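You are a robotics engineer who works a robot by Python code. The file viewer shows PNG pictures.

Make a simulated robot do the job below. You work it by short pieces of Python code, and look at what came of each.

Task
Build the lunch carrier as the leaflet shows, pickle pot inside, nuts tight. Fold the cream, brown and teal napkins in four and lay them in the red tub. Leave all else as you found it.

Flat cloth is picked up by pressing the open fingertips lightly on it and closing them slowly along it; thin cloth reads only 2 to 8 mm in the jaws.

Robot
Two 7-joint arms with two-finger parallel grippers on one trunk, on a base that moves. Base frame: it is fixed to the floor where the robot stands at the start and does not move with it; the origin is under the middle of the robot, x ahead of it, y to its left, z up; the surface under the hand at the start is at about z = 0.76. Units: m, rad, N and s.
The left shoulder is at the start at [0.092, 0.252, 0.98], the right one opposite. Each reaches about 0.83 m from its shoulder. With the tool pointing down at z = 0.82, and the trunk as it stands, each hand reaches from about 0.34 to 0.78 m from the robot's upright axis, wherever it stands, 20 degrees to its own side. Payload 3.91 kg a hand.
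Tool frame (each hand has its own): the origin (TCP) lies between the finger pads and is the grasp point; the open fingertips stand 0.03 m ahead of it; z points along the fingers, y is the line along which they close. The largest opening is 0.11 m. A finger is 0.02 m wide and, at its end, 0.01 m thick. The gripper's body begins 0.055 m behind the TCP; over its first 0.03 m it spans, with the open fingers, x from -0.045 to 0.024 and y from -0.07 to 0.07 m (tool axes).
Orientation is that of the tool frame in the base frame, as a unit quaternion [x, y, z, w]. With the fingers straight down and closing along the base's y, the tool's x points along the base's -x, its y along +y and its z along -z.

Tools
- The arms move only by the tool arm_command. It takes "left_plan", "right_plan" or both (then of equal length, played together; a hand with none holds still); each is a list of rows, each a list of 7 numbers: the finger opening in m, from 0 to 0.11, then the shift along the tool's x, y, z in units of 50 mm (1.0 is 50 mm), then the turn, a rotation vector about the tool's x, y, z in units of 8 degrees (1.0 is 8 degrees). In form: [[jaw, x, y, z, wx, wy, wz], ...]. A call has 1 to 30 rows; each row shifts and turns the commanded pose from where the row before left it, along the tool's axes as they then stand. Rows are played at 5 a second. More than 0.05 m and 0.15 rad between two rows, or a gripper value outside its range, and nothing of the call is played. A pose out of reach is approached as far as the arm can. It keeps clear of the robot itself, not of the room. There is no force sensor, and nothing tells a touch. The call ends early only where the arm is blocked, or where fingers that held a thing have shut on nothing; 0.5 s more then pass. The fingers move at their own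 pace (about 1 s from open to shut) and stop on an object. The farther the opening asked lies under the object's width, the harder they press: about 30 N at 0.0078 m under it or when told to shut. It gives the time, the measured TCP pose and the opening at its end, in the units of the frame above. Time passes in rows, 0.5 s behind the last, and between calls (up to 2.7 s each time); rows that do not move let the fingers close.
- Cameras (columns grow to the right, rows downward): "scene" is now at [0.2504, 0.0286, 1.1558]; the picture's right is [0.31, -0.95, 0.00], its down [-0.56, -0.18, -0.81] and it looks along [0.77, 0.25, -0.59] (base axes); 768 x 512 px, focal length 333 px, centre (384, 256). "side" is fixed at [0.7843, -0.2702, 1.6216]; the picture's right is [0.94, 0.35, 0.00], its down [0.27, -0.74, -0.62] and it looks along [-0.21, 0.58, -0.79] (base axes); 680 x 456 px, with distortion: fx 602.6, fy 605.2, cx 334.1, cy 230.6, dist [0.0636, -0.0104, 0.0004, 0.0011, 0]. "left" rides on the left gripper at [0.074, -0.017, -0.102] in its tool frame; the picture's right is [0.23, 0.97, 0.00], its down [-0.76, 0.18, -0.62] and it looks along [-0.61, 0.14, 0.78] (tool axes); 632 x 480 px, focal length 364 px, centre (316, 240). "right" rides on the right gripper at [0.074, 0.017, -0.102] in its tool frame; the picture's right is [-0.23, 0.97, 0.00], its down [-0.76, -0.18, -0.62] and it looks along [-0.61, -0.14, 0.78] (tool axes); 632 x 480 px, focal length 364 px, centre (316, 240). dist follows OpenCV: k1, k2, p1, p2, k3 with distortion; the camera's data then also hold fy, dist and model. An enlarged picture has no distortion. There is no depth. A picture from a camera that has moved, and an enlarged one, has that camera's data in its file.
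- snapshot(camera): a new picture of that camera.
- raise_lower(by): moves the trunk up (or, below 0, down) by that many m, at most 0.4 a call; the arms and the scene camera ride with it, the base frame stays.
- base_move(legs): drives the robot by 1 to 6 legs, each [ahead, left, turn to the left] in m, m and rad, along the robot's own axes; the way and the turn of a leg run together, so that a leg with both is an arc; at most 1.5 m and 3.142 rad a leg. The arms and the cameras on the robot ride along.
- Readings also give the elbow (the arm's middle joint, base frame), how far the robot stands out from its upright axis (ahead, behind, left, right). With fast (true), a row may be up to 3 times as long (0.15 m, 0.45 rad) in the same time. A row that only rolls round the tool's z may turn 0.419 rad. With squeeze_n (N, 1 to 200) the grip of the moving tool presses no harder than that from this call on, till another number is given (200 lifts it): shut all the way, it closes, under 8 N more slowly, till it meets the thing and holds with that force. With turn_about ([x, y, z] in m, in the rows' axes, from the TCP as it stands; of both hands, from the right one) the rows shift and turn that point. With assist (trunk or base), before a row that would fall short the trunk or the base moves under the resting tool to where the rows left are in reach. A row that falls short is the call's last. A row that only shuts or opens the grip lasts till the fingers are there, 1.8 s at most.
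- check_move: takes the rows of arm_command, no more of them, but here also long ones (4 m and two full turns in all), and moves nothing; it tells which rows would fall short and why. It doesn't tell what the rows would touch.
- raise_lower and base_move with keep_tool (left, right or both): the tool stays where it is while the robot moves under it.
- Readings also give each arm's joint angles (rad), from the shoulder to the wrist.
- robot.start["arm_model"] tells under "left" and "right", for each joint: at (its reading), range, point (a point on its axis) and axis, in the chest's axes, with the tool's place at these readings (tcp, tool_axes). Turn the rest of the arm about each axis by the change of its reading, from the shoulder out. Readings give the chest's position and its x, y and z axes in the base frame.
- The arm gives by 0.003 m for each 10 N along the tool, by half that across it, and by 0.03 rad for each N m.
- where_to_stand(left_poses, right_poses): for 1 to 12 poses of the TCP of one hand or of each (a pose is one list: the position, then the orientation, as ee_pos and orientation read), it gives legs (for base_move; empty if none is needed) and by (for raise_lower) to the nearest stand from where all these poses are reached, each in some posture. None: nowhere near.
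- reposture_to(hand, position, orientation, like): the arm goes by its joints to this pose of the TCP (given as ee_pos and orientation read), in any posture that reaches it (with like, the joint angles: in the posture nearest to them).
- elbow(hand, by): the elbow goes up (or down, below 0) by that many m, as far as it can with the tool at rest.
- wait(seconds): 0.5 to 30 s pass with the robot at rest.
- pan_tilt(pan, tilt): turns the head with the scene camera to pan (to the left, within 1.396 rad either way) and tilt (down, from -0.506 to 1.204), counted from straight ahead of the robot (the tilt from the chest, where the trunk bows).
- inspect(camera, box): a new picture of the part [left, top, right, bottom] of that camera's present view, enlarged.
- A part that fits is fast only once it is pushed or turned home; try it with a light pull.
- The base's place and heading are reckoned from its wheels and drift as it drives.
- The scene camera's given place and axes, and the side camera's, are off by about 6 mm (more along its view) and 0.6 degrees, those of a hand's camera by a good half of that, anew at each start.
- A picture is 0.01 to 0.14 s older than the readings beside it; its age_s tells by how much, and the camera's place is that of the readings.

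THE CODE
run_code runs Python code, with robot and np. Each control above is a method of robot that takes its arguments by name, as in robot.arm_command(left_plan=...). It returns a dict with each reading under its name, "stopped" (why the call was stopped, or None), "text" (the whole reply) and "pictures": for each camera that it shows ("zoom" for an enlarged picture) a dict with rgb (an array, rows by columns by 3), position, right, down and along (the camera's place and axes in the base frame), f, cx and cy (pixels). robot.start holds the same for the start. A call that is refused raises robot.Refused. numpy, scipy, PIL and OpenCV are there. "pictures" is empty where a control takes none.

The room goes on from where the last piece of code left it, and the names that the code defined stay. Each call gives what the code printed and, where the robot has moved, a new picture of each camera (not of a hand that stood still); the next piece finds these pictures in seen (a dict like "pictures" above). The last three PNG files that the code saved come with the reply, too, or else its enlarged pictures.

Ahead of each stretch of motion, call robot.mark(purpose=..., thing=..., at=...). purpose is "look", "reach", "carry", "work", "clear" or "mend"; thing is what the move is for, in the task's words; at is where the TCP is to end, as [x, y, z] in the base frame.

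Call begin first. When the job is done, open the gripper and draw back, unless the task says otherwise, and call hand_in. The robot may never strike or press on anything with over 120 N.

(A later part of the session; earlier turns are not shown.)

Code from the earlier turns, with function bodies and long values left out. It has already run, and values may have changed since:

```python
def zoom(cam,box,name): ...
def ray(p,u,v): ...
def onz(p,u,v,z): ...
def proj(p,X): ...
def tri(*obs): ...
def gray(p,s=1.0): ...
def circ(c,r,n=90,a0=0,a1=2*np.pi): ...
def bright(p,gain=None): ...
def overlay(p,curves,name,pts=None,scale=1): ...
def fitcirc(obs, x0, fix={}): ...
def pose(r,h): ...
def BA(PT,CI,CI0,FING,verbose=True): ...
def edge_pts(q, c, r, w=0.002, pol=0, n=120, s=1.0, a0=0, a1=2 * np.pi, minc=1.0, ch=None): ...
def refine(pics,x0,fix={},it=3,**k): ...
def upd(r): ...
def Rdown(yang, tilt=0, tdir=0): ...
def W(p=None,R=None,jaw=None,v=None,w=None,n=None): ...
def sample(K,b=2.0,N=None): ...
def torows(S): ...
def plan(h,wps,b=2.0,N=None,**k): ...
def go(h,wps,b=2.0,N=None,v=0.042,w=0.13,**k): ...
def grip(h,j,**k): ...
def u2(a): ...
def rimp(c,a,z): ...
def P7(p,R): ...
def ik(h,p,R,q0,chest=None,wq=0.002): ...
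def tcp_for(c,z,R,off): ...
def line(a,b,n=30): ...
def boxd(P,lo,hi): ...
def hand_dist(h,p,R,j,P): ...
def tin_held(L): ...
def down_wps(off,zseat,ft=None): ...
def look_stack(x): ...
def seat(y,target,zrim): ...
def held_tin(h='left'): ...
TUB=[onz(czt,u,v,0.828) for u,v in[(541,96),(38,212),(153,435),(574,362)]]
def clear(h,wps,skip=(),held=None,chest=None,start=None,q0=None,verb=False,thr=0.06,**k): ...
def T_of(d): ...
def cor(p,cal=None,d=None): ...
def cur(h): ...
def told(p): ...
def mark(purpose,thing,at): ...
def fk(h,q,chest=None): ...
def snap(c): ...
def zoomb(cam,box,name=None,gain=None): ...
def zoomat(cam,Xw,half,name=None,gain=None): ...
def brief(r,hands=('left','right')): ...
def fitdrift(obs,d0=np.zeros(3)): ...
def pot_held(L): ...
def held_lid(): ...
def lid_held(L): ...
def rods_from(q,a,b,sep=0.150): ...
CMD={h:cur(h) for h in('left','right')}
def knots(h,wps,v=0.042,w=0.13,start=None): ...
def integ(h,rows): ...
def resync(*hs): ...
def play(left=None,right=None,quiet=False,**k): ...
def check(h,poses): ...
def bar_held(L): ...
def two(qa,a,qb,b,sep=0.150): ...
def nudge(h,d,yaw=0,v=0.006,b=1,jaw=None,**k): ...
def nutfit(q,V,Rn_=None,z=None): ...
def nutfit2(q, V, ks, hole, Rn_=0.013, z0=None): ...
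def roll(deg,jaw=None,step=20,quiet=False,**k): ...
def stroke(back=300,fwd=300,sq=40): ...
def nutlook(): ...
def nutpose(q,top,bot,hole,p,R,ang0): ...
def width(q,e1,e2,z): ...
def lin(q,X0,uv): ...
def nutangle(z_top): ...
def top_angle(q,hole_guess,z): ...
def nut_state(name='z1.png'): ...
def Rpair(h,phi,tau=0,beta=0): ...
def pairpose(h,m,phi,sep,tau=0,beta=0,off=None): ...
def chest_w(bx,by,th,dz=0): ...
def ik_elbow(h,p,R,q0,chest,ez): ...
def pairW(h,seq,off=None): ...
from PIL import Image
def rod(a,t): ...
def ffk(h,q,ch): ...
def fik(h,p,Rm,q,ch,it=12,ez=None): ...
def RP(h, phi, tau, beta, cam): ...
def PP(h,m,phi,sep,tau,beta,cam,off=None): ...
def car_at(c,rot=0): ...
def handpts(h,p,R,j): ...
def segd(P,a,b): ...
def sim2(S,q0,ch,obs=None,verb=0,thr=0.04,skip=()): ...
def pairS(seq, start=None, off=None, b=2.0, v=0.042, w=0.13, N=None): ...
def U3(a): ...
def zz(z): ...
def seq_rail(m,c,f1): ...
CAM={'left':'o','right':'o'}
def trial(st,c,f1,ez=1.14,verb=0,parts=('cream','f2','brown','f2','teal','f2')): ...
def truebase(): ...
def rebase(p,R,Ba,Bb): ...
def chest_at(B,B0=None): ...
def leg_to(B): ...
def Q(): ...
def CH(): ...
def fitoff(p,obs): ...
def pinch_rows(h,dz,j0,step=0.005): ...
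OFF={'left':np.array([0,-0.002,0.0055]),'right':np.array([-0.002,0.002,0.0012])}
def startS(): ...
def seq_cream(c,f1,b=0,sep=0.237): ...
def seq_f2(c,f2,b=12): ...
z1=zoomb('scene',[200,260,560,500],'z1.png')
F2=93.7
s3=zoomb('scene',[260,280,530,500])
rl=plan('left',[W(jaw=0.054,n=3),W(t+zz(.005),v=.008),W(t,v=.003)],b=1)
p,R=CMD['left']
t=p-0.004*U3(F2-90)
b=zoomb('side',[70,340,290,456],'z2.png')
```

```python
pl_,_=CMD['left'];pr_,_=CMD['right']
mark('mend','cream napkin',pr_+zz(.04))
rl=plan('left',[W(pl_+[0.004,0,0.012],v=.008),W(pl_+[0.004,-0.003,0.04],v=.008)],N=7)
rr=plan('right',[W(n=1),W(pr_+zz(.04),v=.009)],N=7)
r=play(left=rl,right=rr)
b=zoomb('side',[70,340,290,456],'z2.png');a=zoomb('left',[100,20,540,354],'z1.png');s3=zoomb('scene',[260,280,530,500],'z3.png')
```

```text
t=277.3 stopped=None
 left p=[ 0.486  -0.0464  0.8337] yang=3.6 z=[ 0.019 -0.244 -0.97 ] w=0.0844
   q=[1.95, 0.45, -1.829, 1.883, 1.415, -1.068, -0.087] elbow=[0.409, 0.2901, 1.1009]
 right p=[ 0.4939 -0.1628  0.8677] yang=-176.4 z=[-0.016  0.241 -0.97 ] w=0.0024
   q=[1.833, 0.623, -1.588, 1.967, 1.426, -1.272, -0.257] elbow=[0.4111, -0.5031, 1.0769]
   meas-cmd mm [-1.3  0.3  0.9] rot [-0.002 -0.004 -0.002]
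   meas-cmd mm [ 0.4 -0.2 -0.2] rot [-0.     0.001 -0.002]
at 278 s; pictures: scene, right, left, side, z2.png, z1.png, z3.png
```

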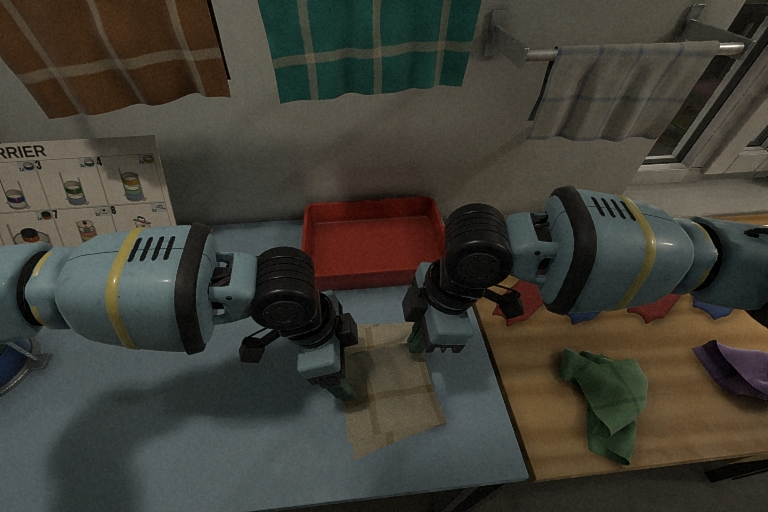

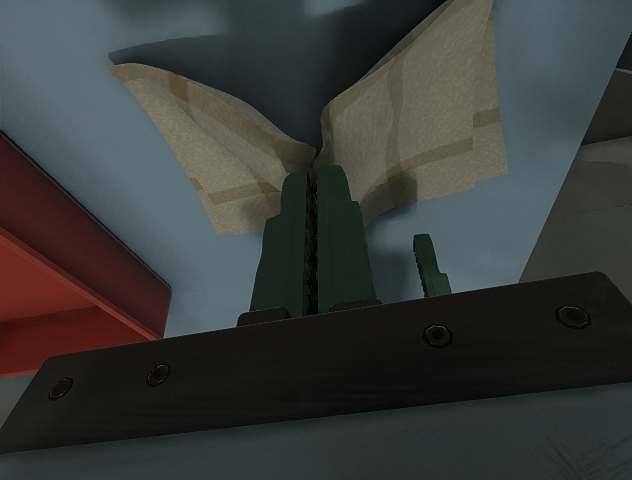

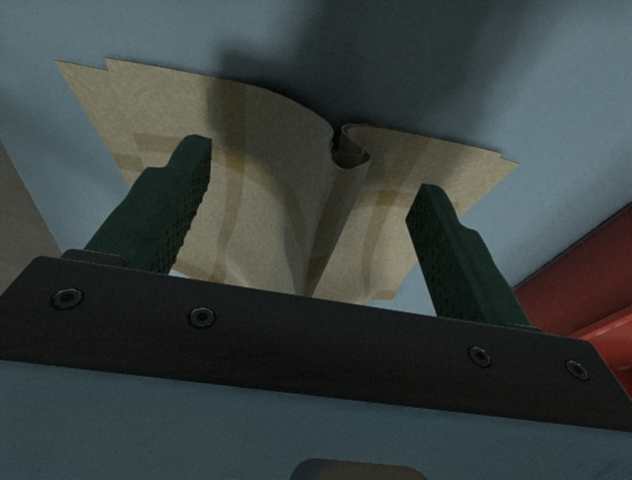

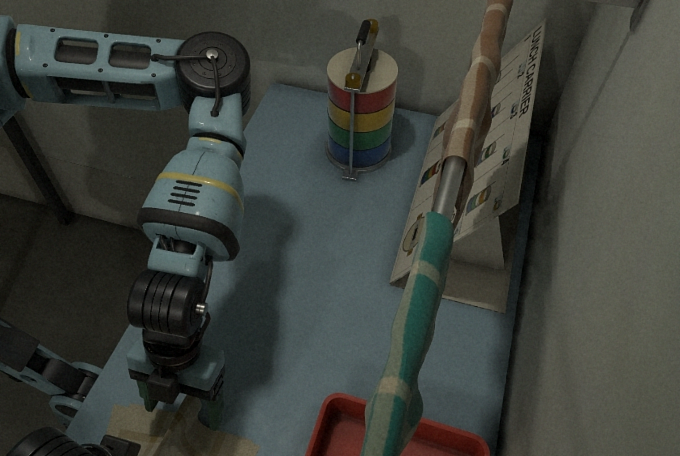

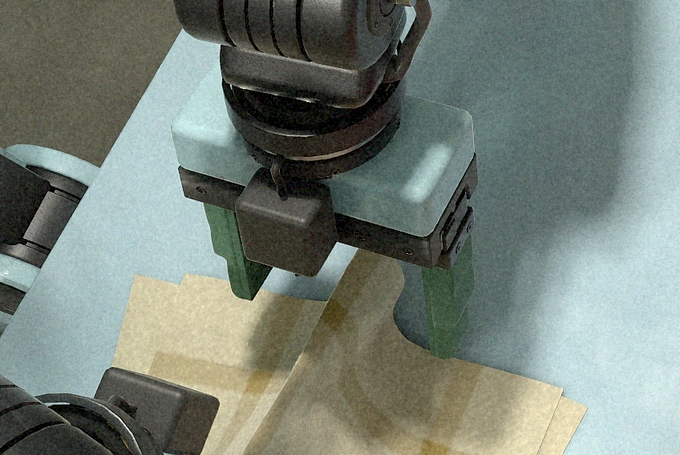

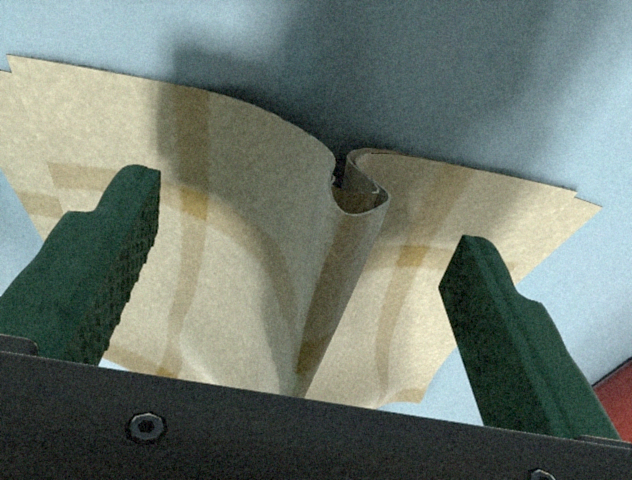

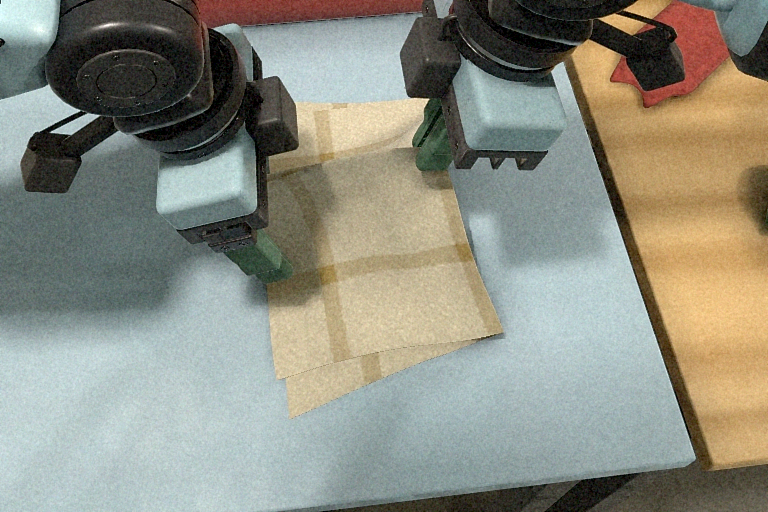

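```python
A,Bc,Sc=cor(a),cor(b),cor(s3)
print('crossing on ridge',tri((A,311,355),(Bc,335,312)))
print('loop end',tri((A,372,210),(Bc,385,252)))
for nm,(u,v) in dict(botNL=(134,276),topNL=(185,274),topFL=(564,388),botFL=(588,406)).items(): print(nm,np.round(onz(Bc,u,v,.758),4))
print('neck',np.round(onz(A,340,165,.772),4),np.round(onz(A,340,165,.765),4),'edge feet',np.round(onz(A,270,112,.758),4),np.round(onz(A,420,153,.758),4))
print('tips',np.round(CMD['left'][0]+CMD['left'][1].apply([0,0,.03])-OFF['left'],4),np.round(CMD['right'][0]+CMD['right'][1].apply([0,0,.03])-OFF['right'],4))
zoomb('left',[290,100,410,191],'z1.png');
```

```text
crossing on ridge (array([ 0.4929, -0.068 ,  0.8367]), [0.0012, 0.0012])
loop end (array([ 0.4948, -0.0309,  0.8187]), [0.0001, 0.0001])
botNL [ 0.3666 -0.0642  0.758 ]
topNL [ 0.3887 -0.0549  0.758 ]
topFL [ 0.5805 -0.0419  0.758 ]
botFL [ 0.5942 -0.0456  0.758 ]
neck [ 0.4938 -0.0535  0.772 ] [ 0.4953 -0.0583  0.765 ] edge feet [ 0.4685 -0.0509  0.758 ] [ 0.5214 -0.0498  0.758 ]
tips [ 0.4878 -0.0519  0.7982] [ 0.4951 -0.1574  0.8376]
at 278 s; pictures: z1.png
```

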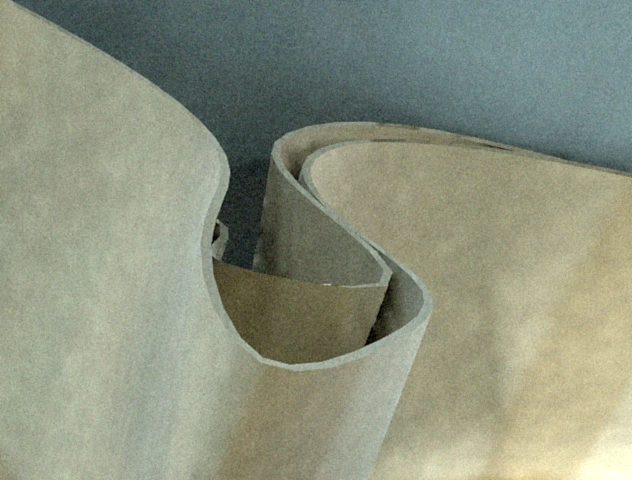

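```python
def tip_pose(h,tip,R): return np.array(tip)+OFF[h]-R.apply([0,0,.03])
def tips(): return {h:CMD[h][0]+CMD[h][1].apply([0,0,.03])-OFF[h] for h in CAM}
Rl=RP('left',F2,0,27,'o');t=tip_pose('left',[0.4925,-0.068,0.792],Rl)
mark('mend','cream napkin',t)
rl=plan('left',[W(t,Rl,0.056,v=.01,w=.08)],b=1)+[[j,0,0,0,0,0,0] for j in(.042,.028,.014,0)]
r=play(left=rl)
b=zoomb('side',[70,340,290,456],'z2.png');a=zoomb('left',[100,20,540,354],'z1.png');s3=zoomb('scene',[260,280,530,500],'z3.png')
```

```text
t=280.8 stopped=None
 left p=[ 0.4909 -0.0567  0.825 ] yang=3.8 z=[ 0.031 -0.45  -0.892] w=0.0029
   q=[1.847, 0.534, -1.778, 1.887, 1.393, -0.874, -0.176] elbow=[0.3922, 0.3149, 1.0728]
   meas-cmd mm [-0.8 -0.3  0.8] rot [ 0.003 -0.001  0.002]
at 281 s; pictures: scene, left, side, z2.png, z1.png, z3.png
```

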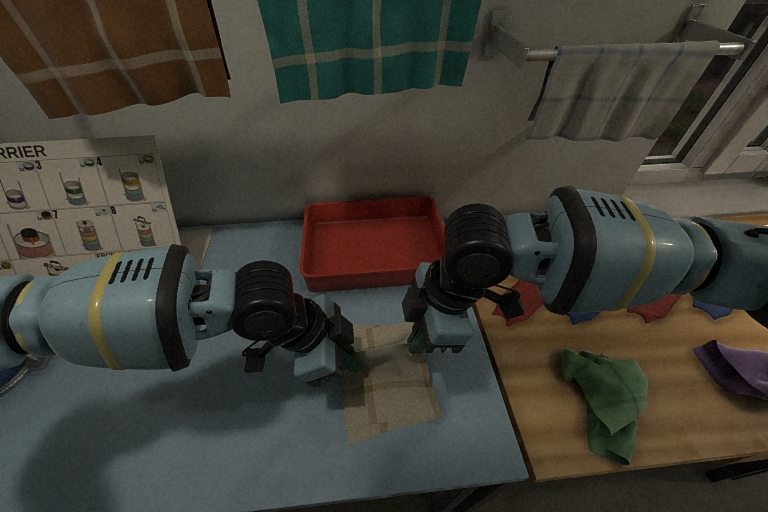

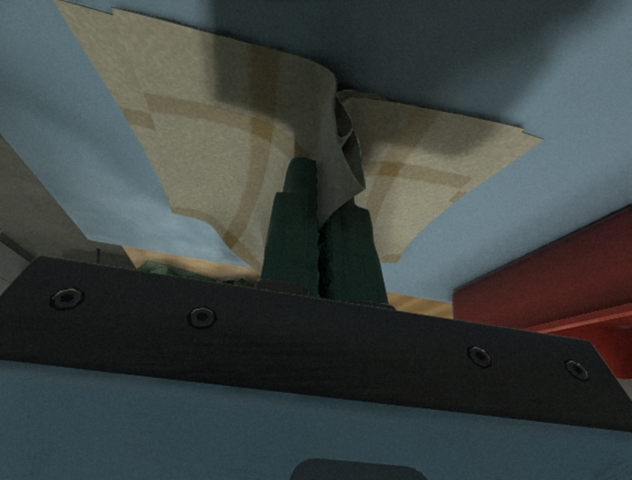

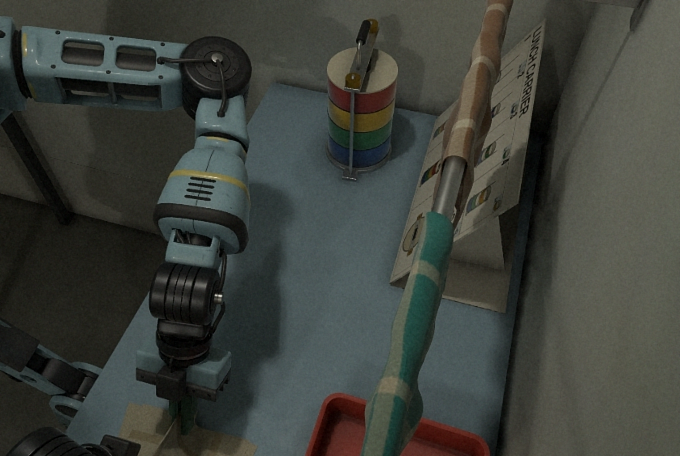

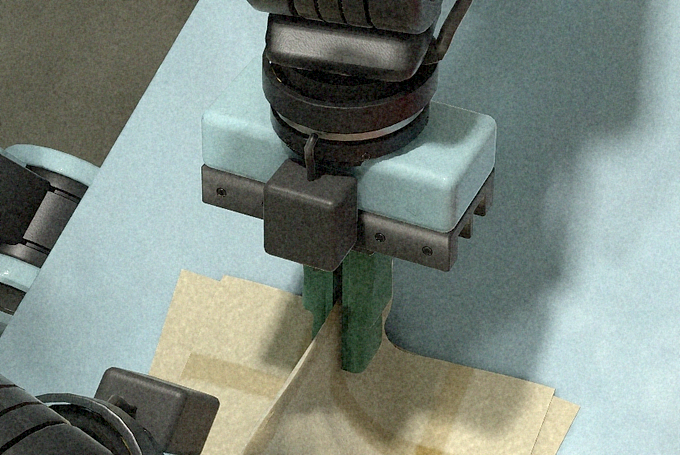

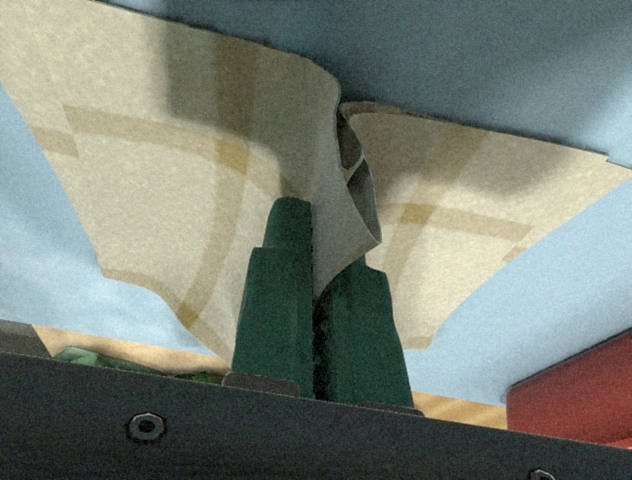

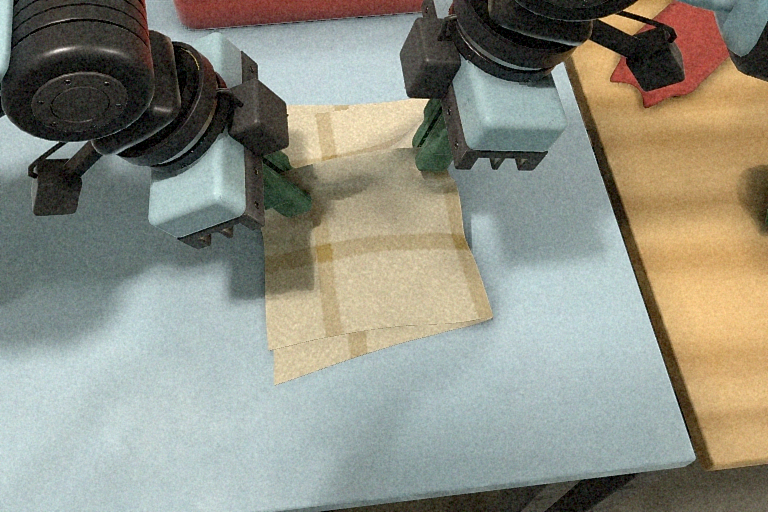

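```python
DEP={'left':0.02,'right':0.0}
def PP(h,m,phi,sep,tau,beta,cam,off=None):
    if not np.isscalar(beta): beta=beta[0 if h=='left' else 1]
    R=RP(h,phi,tau,beta,cam);tip=np.array(m,float)+(1 if h=='left' else -1)*np.r_[u2(phi),0]*sep/2
    if off is not None: tip=tip+off[h]+DEP[h]*RP(h,phi,tau,0,cam).apply([0,0,1])
    return tip-R.apply([0,0,0.03]),R
print(tips(),np.linalg.norm(tips()['left']-tips()['right']))
sq=[([.494,-.108,.86],F2,.097,0,(18,14),dict(v=.018)),([.50,-.106,.92],F2,.097,5,14,dict(v=.028)),([.56,-.103,.975],92.5,.097,35,14,dict(v=.03,w=.12))]
S=pairS(sq,startS(),OFF,b=2);sim2(S,Q(),CH(),thr=0.05)
rl,rr=torows(S['left']),torows(S['right'])
t=robot.check_move(left_plan=rl,right_plan=rr)['text'];print(t)
if 'every row' in t:
    mark('carry','cream napkin',S['left'][-1][0])
    r=play(left=rl,right=rr)
    s3=zoomb('scene',[260,180,530,360],'z3.png')
```

```text
{'left': array([ 0.4925, -0.068 ,  0.792 ]), 'right': array([ 0.4951, -0.1574,  0.8376])} 0.10036258712252402
11 rows {'hh': (0.045, 7, '')}
every row is in reach
t=283.5 stopped=None
 left p=[ 0.5515 -0.0497  0.9893] yang=2.6 z=[ 0.57  -0.217 -0.792] w=0.0029
   q=[2.229, 0.468, -1.775, 2.079, 1.012, -1.189, 0.133] elbow=[0.4042, 0.295, 1.193]
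 right p=[ 0.5436 -0.1576  0.9999] yang=-177.6 z=[ 0.548  0.27  -0.791] w=0.0025
   q=[2.04, 0.665, -1.538, 2.203, 0.991, -1.321, -0.045] elbow=[0.41, -0.515, 1.1409]
   meas-cmd mm [-0.9 -0.1  1.3] rot [-0.001 -0.005  0.001]
   meas-cmd mm [-0.1 -0.2 -0.1] rot [ 0.005 -0.004  0.001]
at 284 s; pictures: scene, right, left, side, z3.png
```

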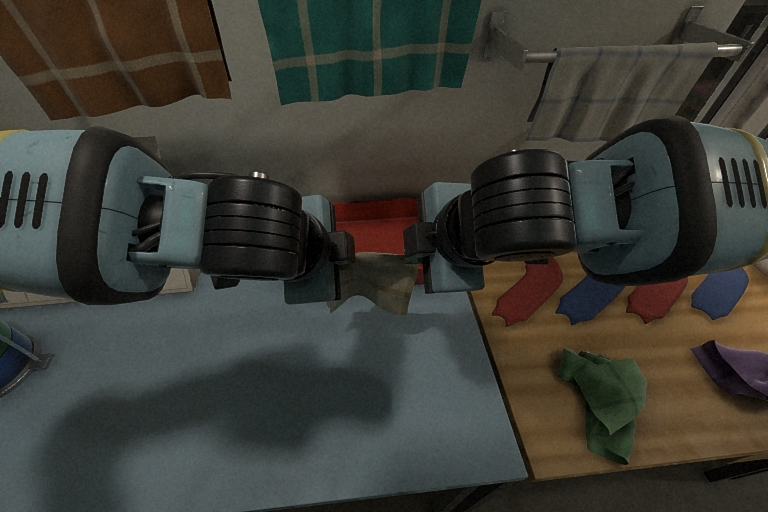

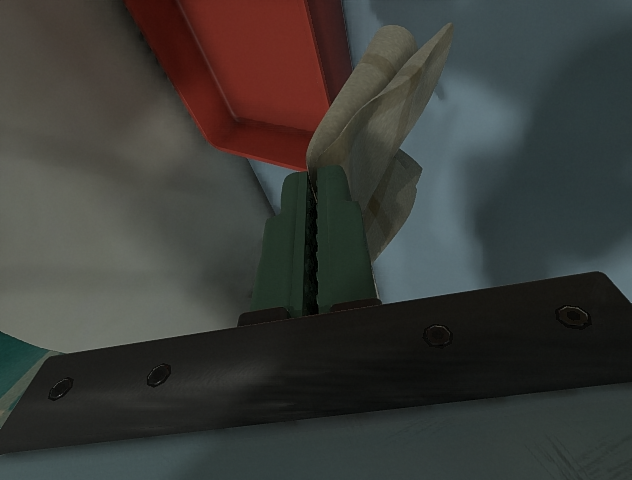

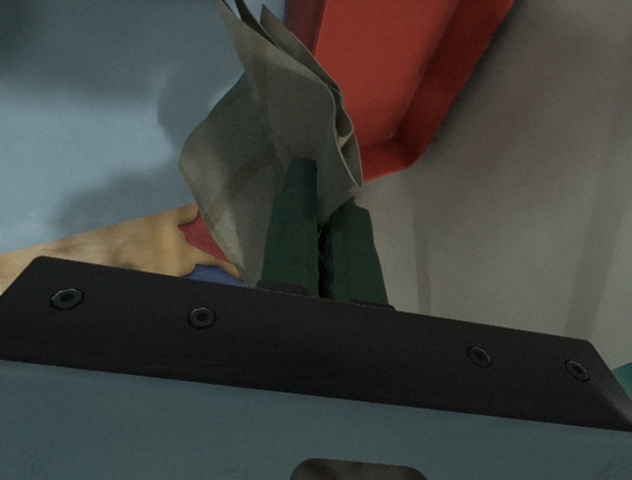

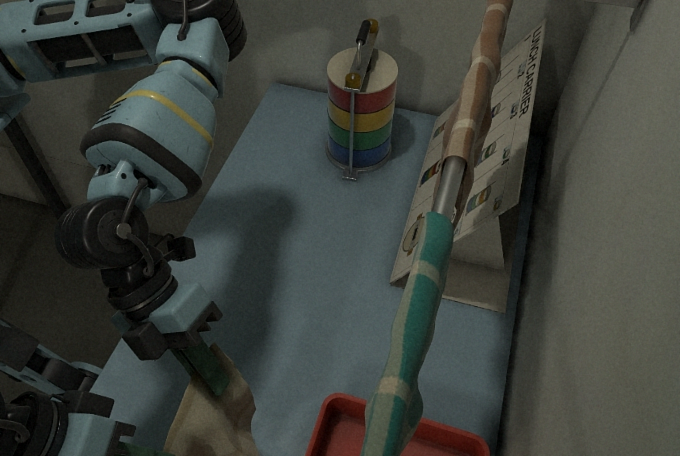

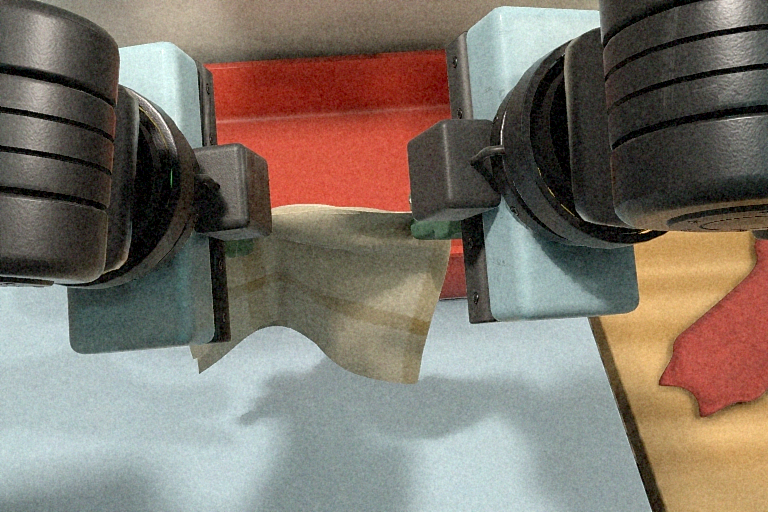

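```python
c=cor(z1)  # earlier scene zoom [200,260,560,500]
print(TUB)
zt1=zoomb('scene',[240,0,500,173],'z1.png');zt2=zoomb('side',[330,190,490,456],'z2.png')
sq=[([.64,-.101,.972],92,.097,55,(4,14),dict(v=.035)),([.74,-.1,.968],92,.097,68,(4,14),dict(v=.035)),([.815,-.1,.962],92,.097,68,(4,14),dict(v=.025)),([.82,-.1,.90],92,.097,55,(4,14),dict(v=.02))]
S=pairS(sq,startS(),OFF,b=2);q=sim2(S,Q(),CH(),thr=0.05,verb=4)
```

```text
[array([0.6588, 0.0409, 0.828 ]), array([ 0.6722, -0.2554,  0.828 ]), array([ 0.8896, -0.2526,  0.828 ]), array([0.8795, 0.0511, 0.828 ])]
0 l [ 0.55 -0.05  0.99] q[ 2.2  0.5 -1.8  2.1  1.  -1.2  0.1] el[0.41 0.29 1.19] r [ 0.54 -0.16  1.  ] q[ 2.   0.7 -1.5  2.2  1.  -1.3 -0. ] el[ 0.41 -0.52  1.14]
4 l [ 0.64 -0.05  0.98] q[ 2.2  0.3 -1.9  1.9  0.6 -1.3  0.2] el[0.42 0.25 1.18] r [ 0.62 -0.16  0.99] q[ 2.   0.6 -1.6  2.1  0.5 -1.2 -0. ] el[ 0.41 -0.51  1.12]
8 l [ 0.76 -0.05  0.98] q[ 2.1  0.2 -2.   1.4  0.4 -1.   0.2] el[0.44 0.21 1.15] r [ 0.74 -0.15  0.98] q[ 1.9  0.5 -1.6  1.7  0.2 -0.9 -0. ] el[ 0.43 -0.48  1.09]
12 l [ 0.81 -0.05  0.93] q[ 2.   0.1 -2.   1.   0.6 -0.8  0. ] el[0.44 0.17 1.13] r [ 0.79 -0.15  0.94] q[ 1.9  0.4 -1.7  1.3  0.5 -0.7 -0.2] el[ 0.44 -0.44  1.1 ]
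14 l [ 0.81 -0.05  0.91] q[ 2.   0.  -2.   0.9  0.7 -0.8 -0.1] el[0.44 0.16 1.12] r [ 0.8  -0.15  0.92] q[ 1.9  0.4 -1.7  1.3  0.6 -0.7 -0.3] el[ 0.45 -0.43  1.1 ]
14 rows {'l:hang': (0.036, 10, 'body'), 'r:hang': (0.04, 10, 'body'), 'hh': (0.029, 14, ''), 'ha': (0.042, 5, '')}
at 284 s; pictures: z1.png, z2.png
```

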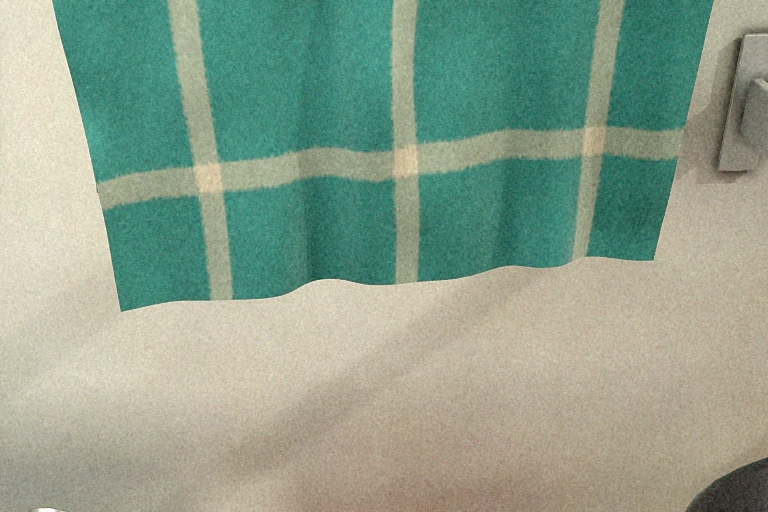

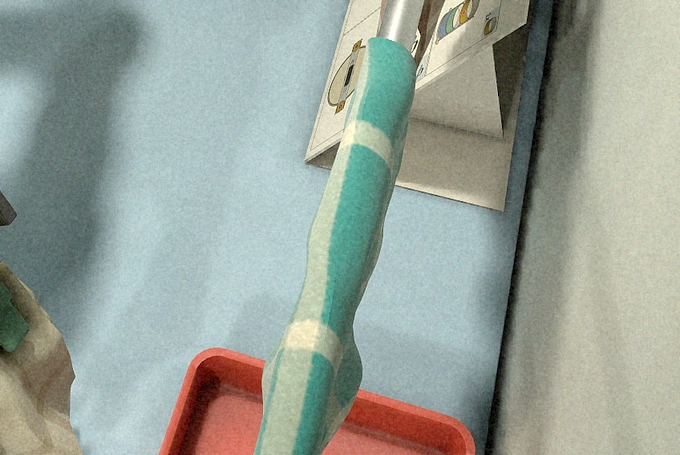

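```python
BB=(4,14)
sq=[([.64,-.104,.975],92,.098,55,BB,dict(v=.035)),([.74,-.106,.972],92,.098,68,BB,dict(v=.035)),([.815,-.107,.955],92,.098,66,BB,dict(v=.025)),([.822,-.107,.925],92,.098,60,BB,dict(v=.018))]
S=pairS(sq,startS(),OFF,b=2);q=sim2(S,Q(),CH(),thr=0.05)
rl,rr=torows(S['left']),torows(S['right'])
t=robot.check_move(left_plan=rl,right_plan=rr)['text'];print(t)
if 'every row' in t:
    mark('carry','cream napkin',S['left'][-1][0])
    r=play(left=rl,right=rr)
    s3=zoomb('scene',[280,160,480,293],'z3.png')
```

```text
13 rows {'l:hang': (0.037, 10, 'body'), 'r:hang': (0.042, 10, 'body'), 'hh': (0.03, 13, ''), 'ha': (0.043, 5, '')}
every row is in reach
t=287.4 stopped=None
 left p=[ 0.8108 -0.0586  0.9362] yang=2.1 z=[ 0.865 -0.038 -0.5  ] w=0.0027
   q=[2.032, 0.047, -1.951, 1.011, 0.625, -0.794, -0.012] elbow=[0.4369, 0.1599, 1.123]
 right p=[ 0.7966 -0.1615  0.9405] yang=-177.7 z=[ 0.831  0.271 -0.486] w=0.0025
   q=[1.918, 0.421, -1.7, 1.33, 0.508, -0.674, -0.204] elbow=[0.4401, -0.4411, 1.0951]
   meas-cmd mm [-0.9 -0.3  0.7] rot [0.    0.001 0.002]
   meas-cmd mm [-0.2  0.6 -0.3] rot [-0.002 -0.     0.001]
at 288 s; pictures: scene, right, left, side, z3.png
```

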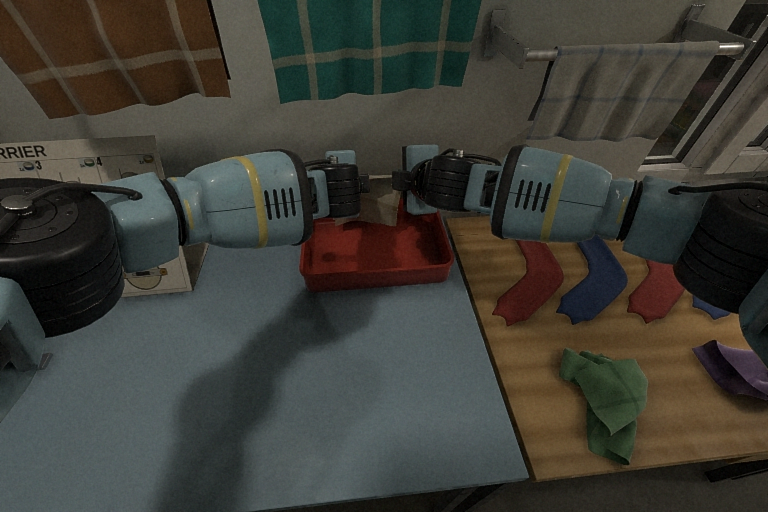

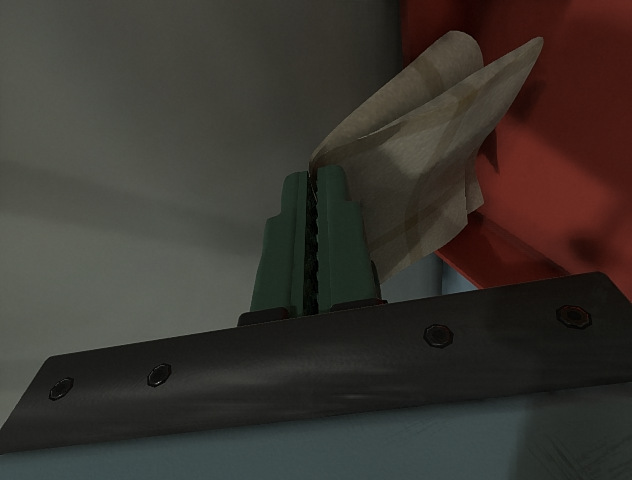

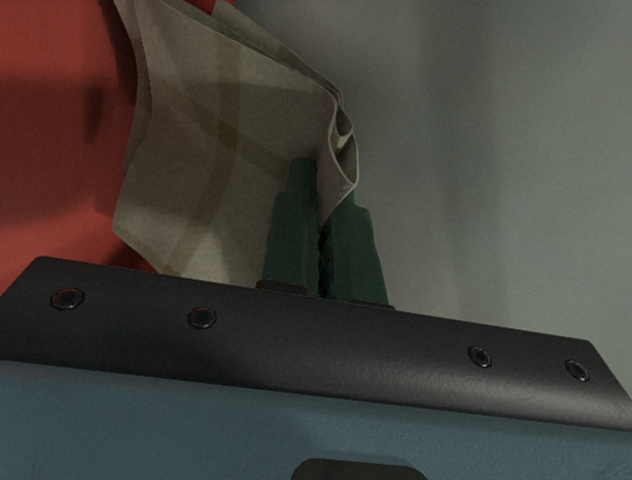

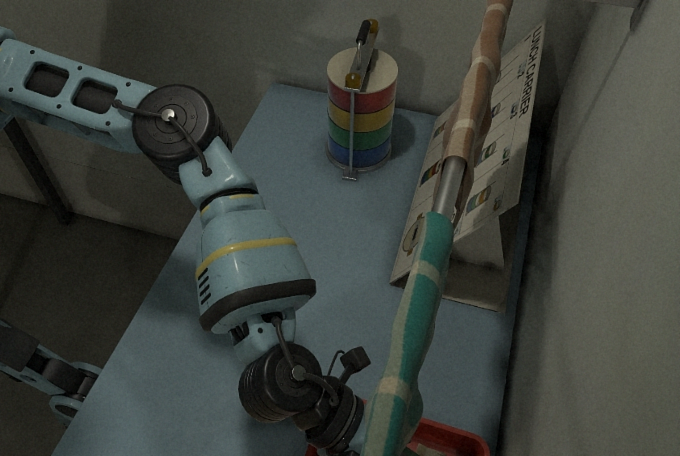

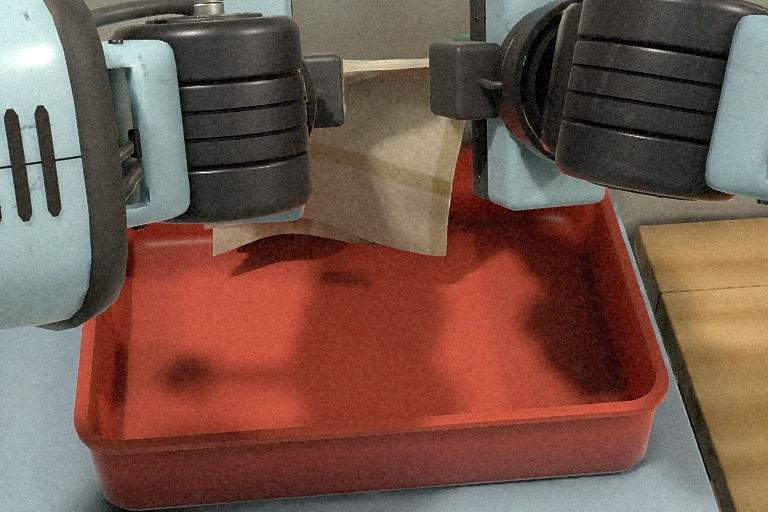

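```python
pr=snap('right');pl=snap('left');Sc=cor(s3)
print('near right',tri((Sc,445,256),(cor(pr),541,38),(cor(pl),114,230)))
print('near left inner',tri((Sc,214,255),(cor(pr),483,205)))
print('far right?',tri((cor(pr),462,31),(cor(pl),100,208)))
print('floor far-left',np.round(onz(Sc,135,246,0.76),3),'shadow',np.round(onz(Sc,232,275,0.76),3))
print(tips())
Image.fromarray(bright(pr)).resize((1264,960),Image.LANCZOS).save('z1.png');Image.fromarray(bright(pl)).resize((1264,960),Image.LANCZOS).save('z2.png')
```

```text
near right (array([ 0.8228, -0.1584,  0.7974]), [0.0022, 0.0026, 0.0045])
near left inner (array([ 0.834 , -0.0189,  0.7899]), [0.0025, 0.0025])
far right? (array([ 0.8434, -0.1539,  0.7957]), [0.0182, 0.0182])
floor far-left [0.883 0.038 0.76 ] shadow [ 0.852 -0.025  0.76 ]
{'left': array([ 0.8376, -0.0574,  0.915 ]), 'right': array([ 0.8237, -0.156 ,  0.925 ])}
at 289 s; pictures: z1.png, z2.png
```

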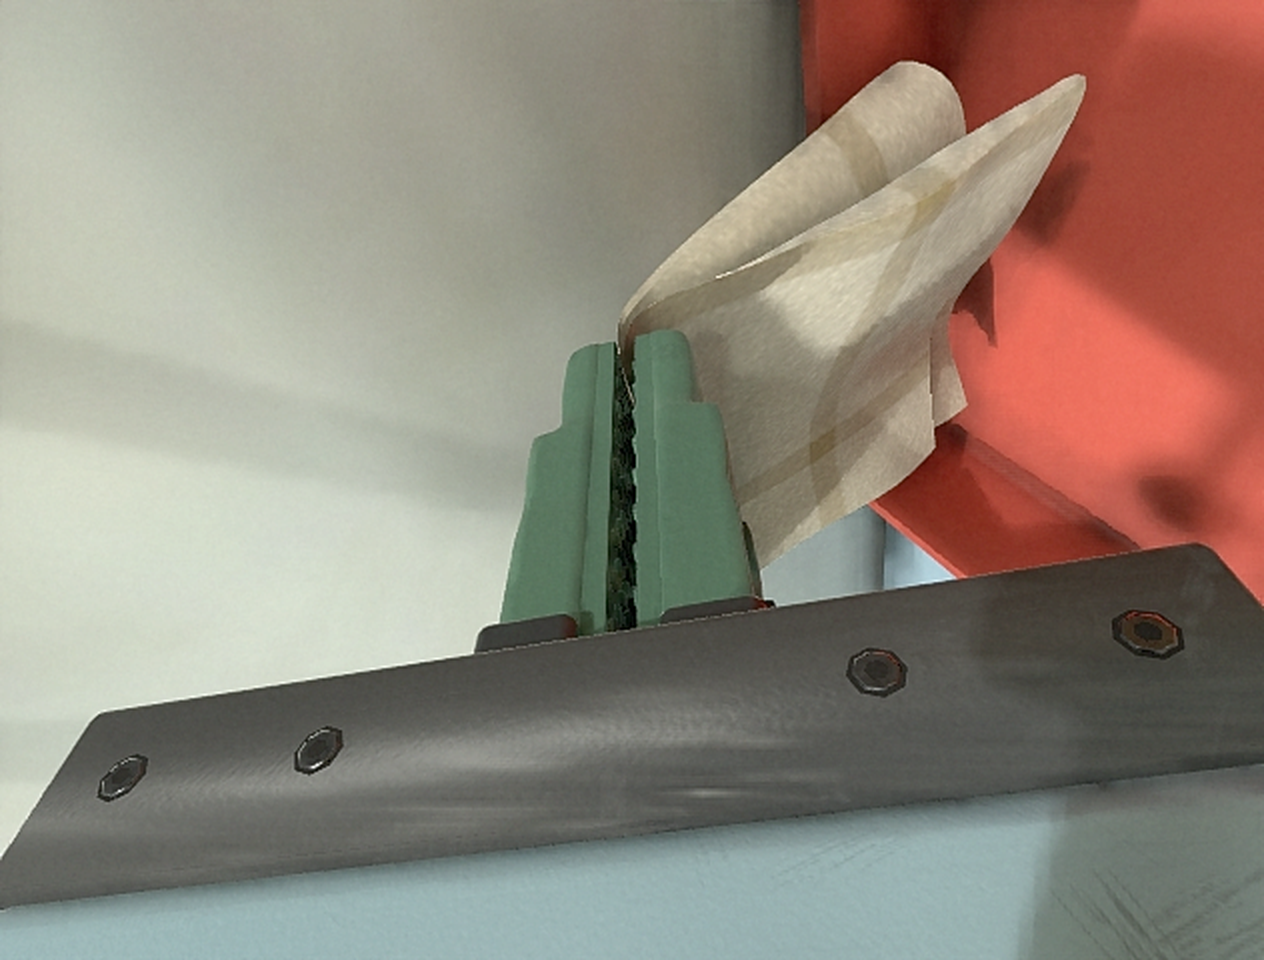

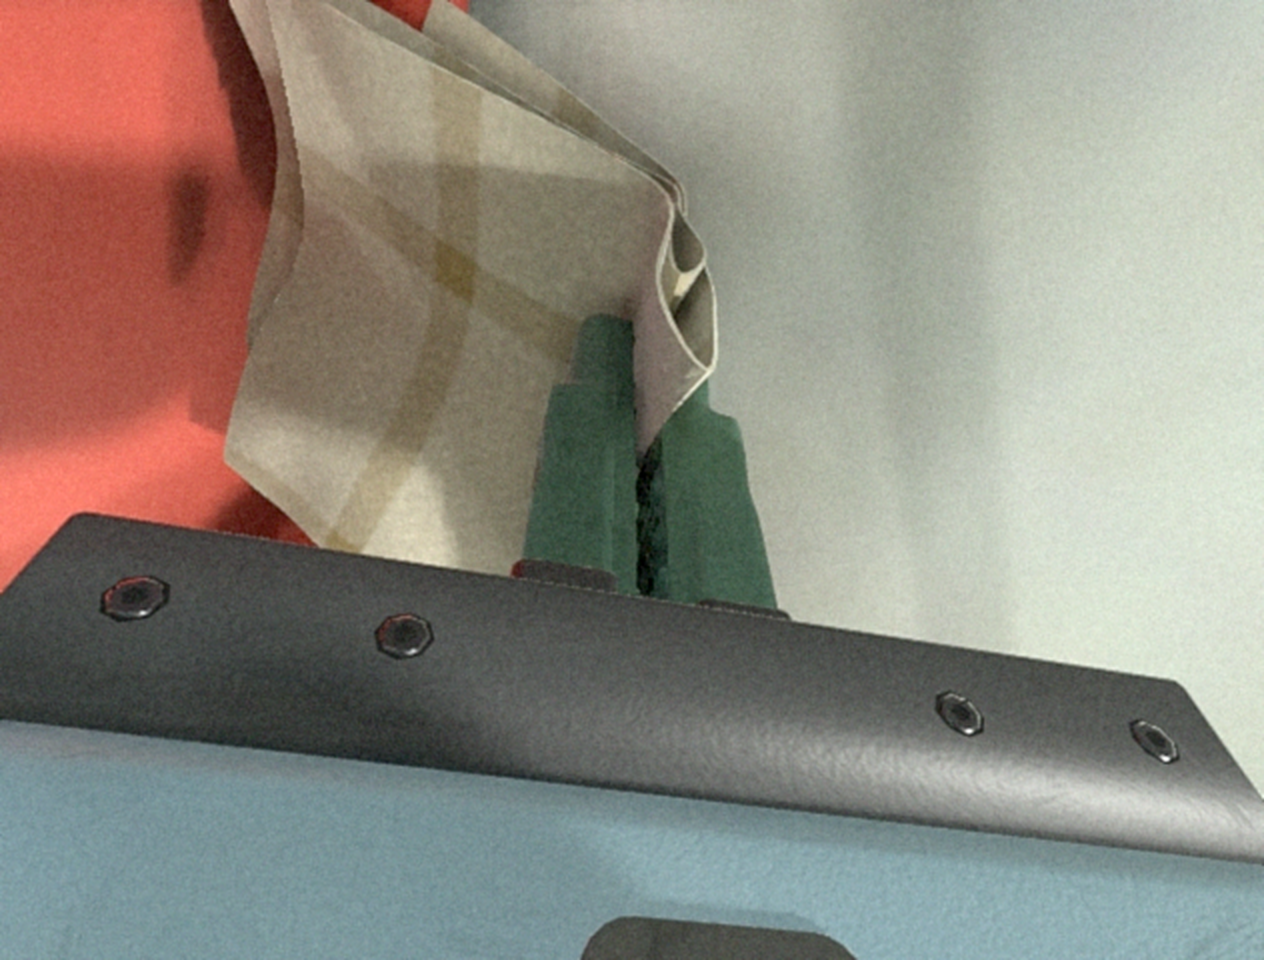

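```python
Y=-.112
sq=[([.848,Y,.905],92,.098,60,BB,dict(v=.016)),([.838,Y,.885],92,.098,58,BB,dict(v=.012)),([.805,Y,.872],92,.098,52,BB,dict(v=.015)),([.765,Y,.84],92,.098,40,BB,dict(v=.018)),([.733,Y,.812],92,.098,30,BB,dict(v=.014))]
S=pairS(sq,startS(),OFF,b=1.5);q=sim2(S,Q(),CH(),thr=0.05)
rl,rr=torows(S['left']),torows(S['right'])
t=robot.check_move(left_plan=rl,right_plan=rr)['text'];print(t)
if 'every row' in t:
    mark('carry','cream napkin',S['left'][-1][0])
    r=play(left=rl,right=rr)
    s3=zoomb('scene',[280,160,480,293],'z3.png')
```

```text
13 rows {'l:tub': (0.018, 11, 'body'), 'l:wallB': (0.044, 3, 'f'), 'r:hang': (0.049, 0, 'body'), 'r:tub': (0.027, 10, 'body'), 'hh': (0.029, 11, ''), 'ha': (0.043, 0, '')}
every row is in reach
t=291.6 stopped=None
 left p=[ 0.7246 -0.0637  0.8266] yang=2.2 z=[ 0.502 -0.049 -0.864] w=0.0029
   q=[1.932, 0.065, -1.908, 1.051, 1.154, -0.918, -0.354] elbow=[0.4339, 0.1648, 1.093]
 right p=[ 0.7179 -0.166   0.8379] yang=-178.0 z=[ 0.474  0.264 -0.84 ] w=0.0024
   q=[1.909, 0.422, -1.805, 1.346, 1.157, -0.778, -0.494] elbow=[0.439, -0.4421, 1.091]
   meas-cmd mm [-1.7 -0.6  0.5] rot [ 0.002 -0.     0.005]
   meas-cmd mm [-0.5  0.7 -0.5] rot [0.005 0.001 0.003]
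at 292 s; pictures: scene, right, left, side, z3.png
```

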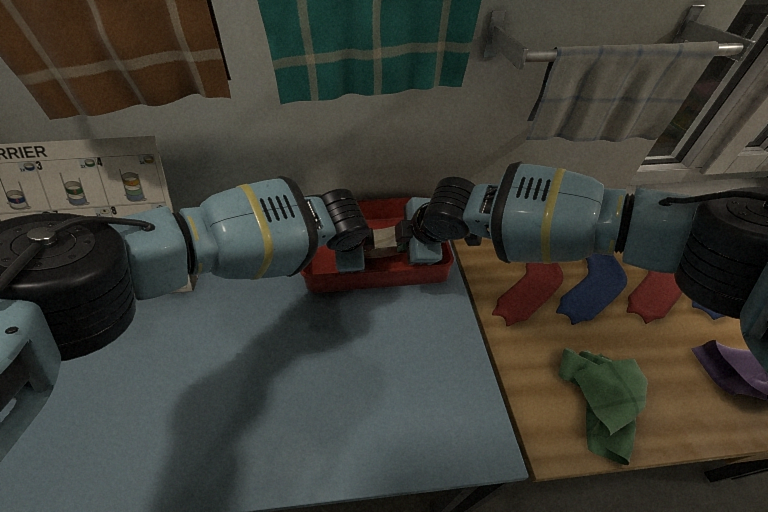

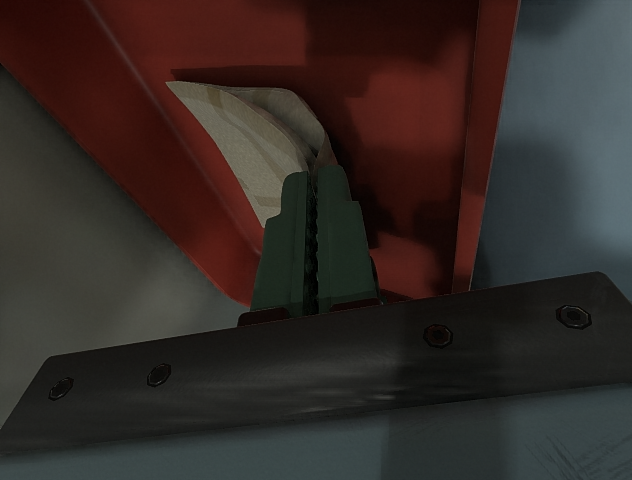

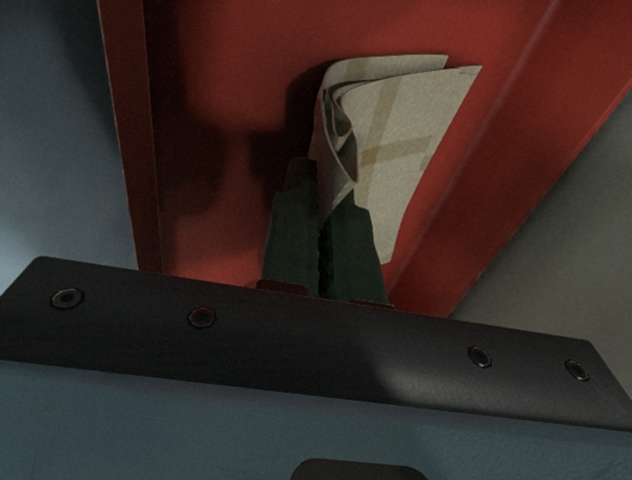

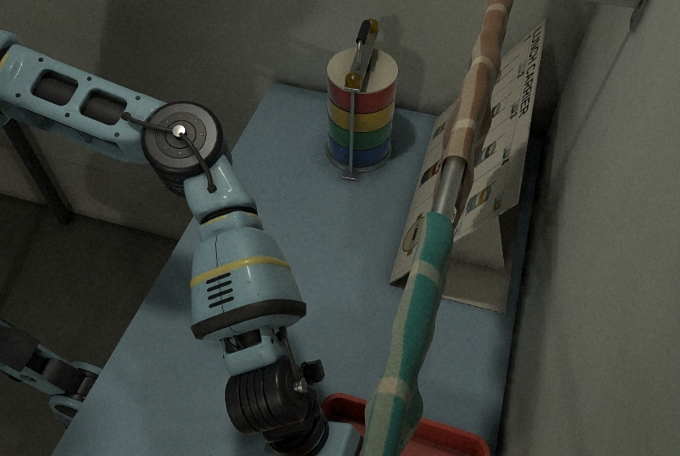

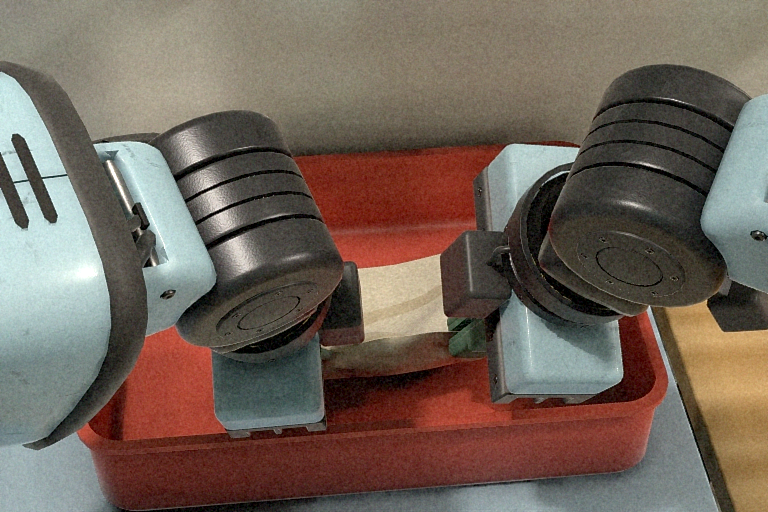

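```python
sq=[([.732,Y,.815],92,.098,30,BB,dict(jaw=.024,n=2)),([.712,Y,.845],92,.10,30,BB,dict(v=.018)),([.685,Y,.90],92,.14,36,(6,12),dict(v=.03)),([.65,Y+.01,.95],92,.21,50,(6,8),dict(v=.035,jaw=.035))]
S=pairS(sq,startS(),OFF,b=1.5);q=sim2(S,Q(),CH(),thr=0.05)
mark('clear','cream napkin',S['left'][-1][0])
r=play(left=torows(S['left']),right=torows(S['right']))
s3=zoomb('scene',[280,180,480,313],'z3.png')
```

```text
10 rows {'l:tub': (0.02, 0, 'body'), 'r:tub': (0.02, 5, 'f'), 'hh': (0.029, 0, ''), 'ha': (0.044, 2, '')}
t=294.1 stopped=None
 left p=[0.6373 0.0039 0.9625] yang=1.4 z=[ 0.767 -0.081 -0.637] w=0.0354
   q=[2.21, 0.485, -1.932, 1.934, 0.672, -1.147, 0.152] elbow=[0.403, 0.3011, 1.1771]
 right p=[ 0.6289 -0.2102  0.97  ] yang=-178.2 z=[ 0.752  0.172 -0.637] w=0.0352
   q=[2.11, 0.724, -1.796, 2.073, 0.639, -1.138, 0.002] elbow=[0.3991, -0.533, 1.1479]
   meas-cmd mm [-1.4  0.1  0.7] rot [ 0.003 -0.004 -0.006]
   meas-cmd mm [-0.1 -0.3 -0.3] rot [0.006 0.002 0.003]
at 294 s; pictures: scene, right, left, side, z3.png
```

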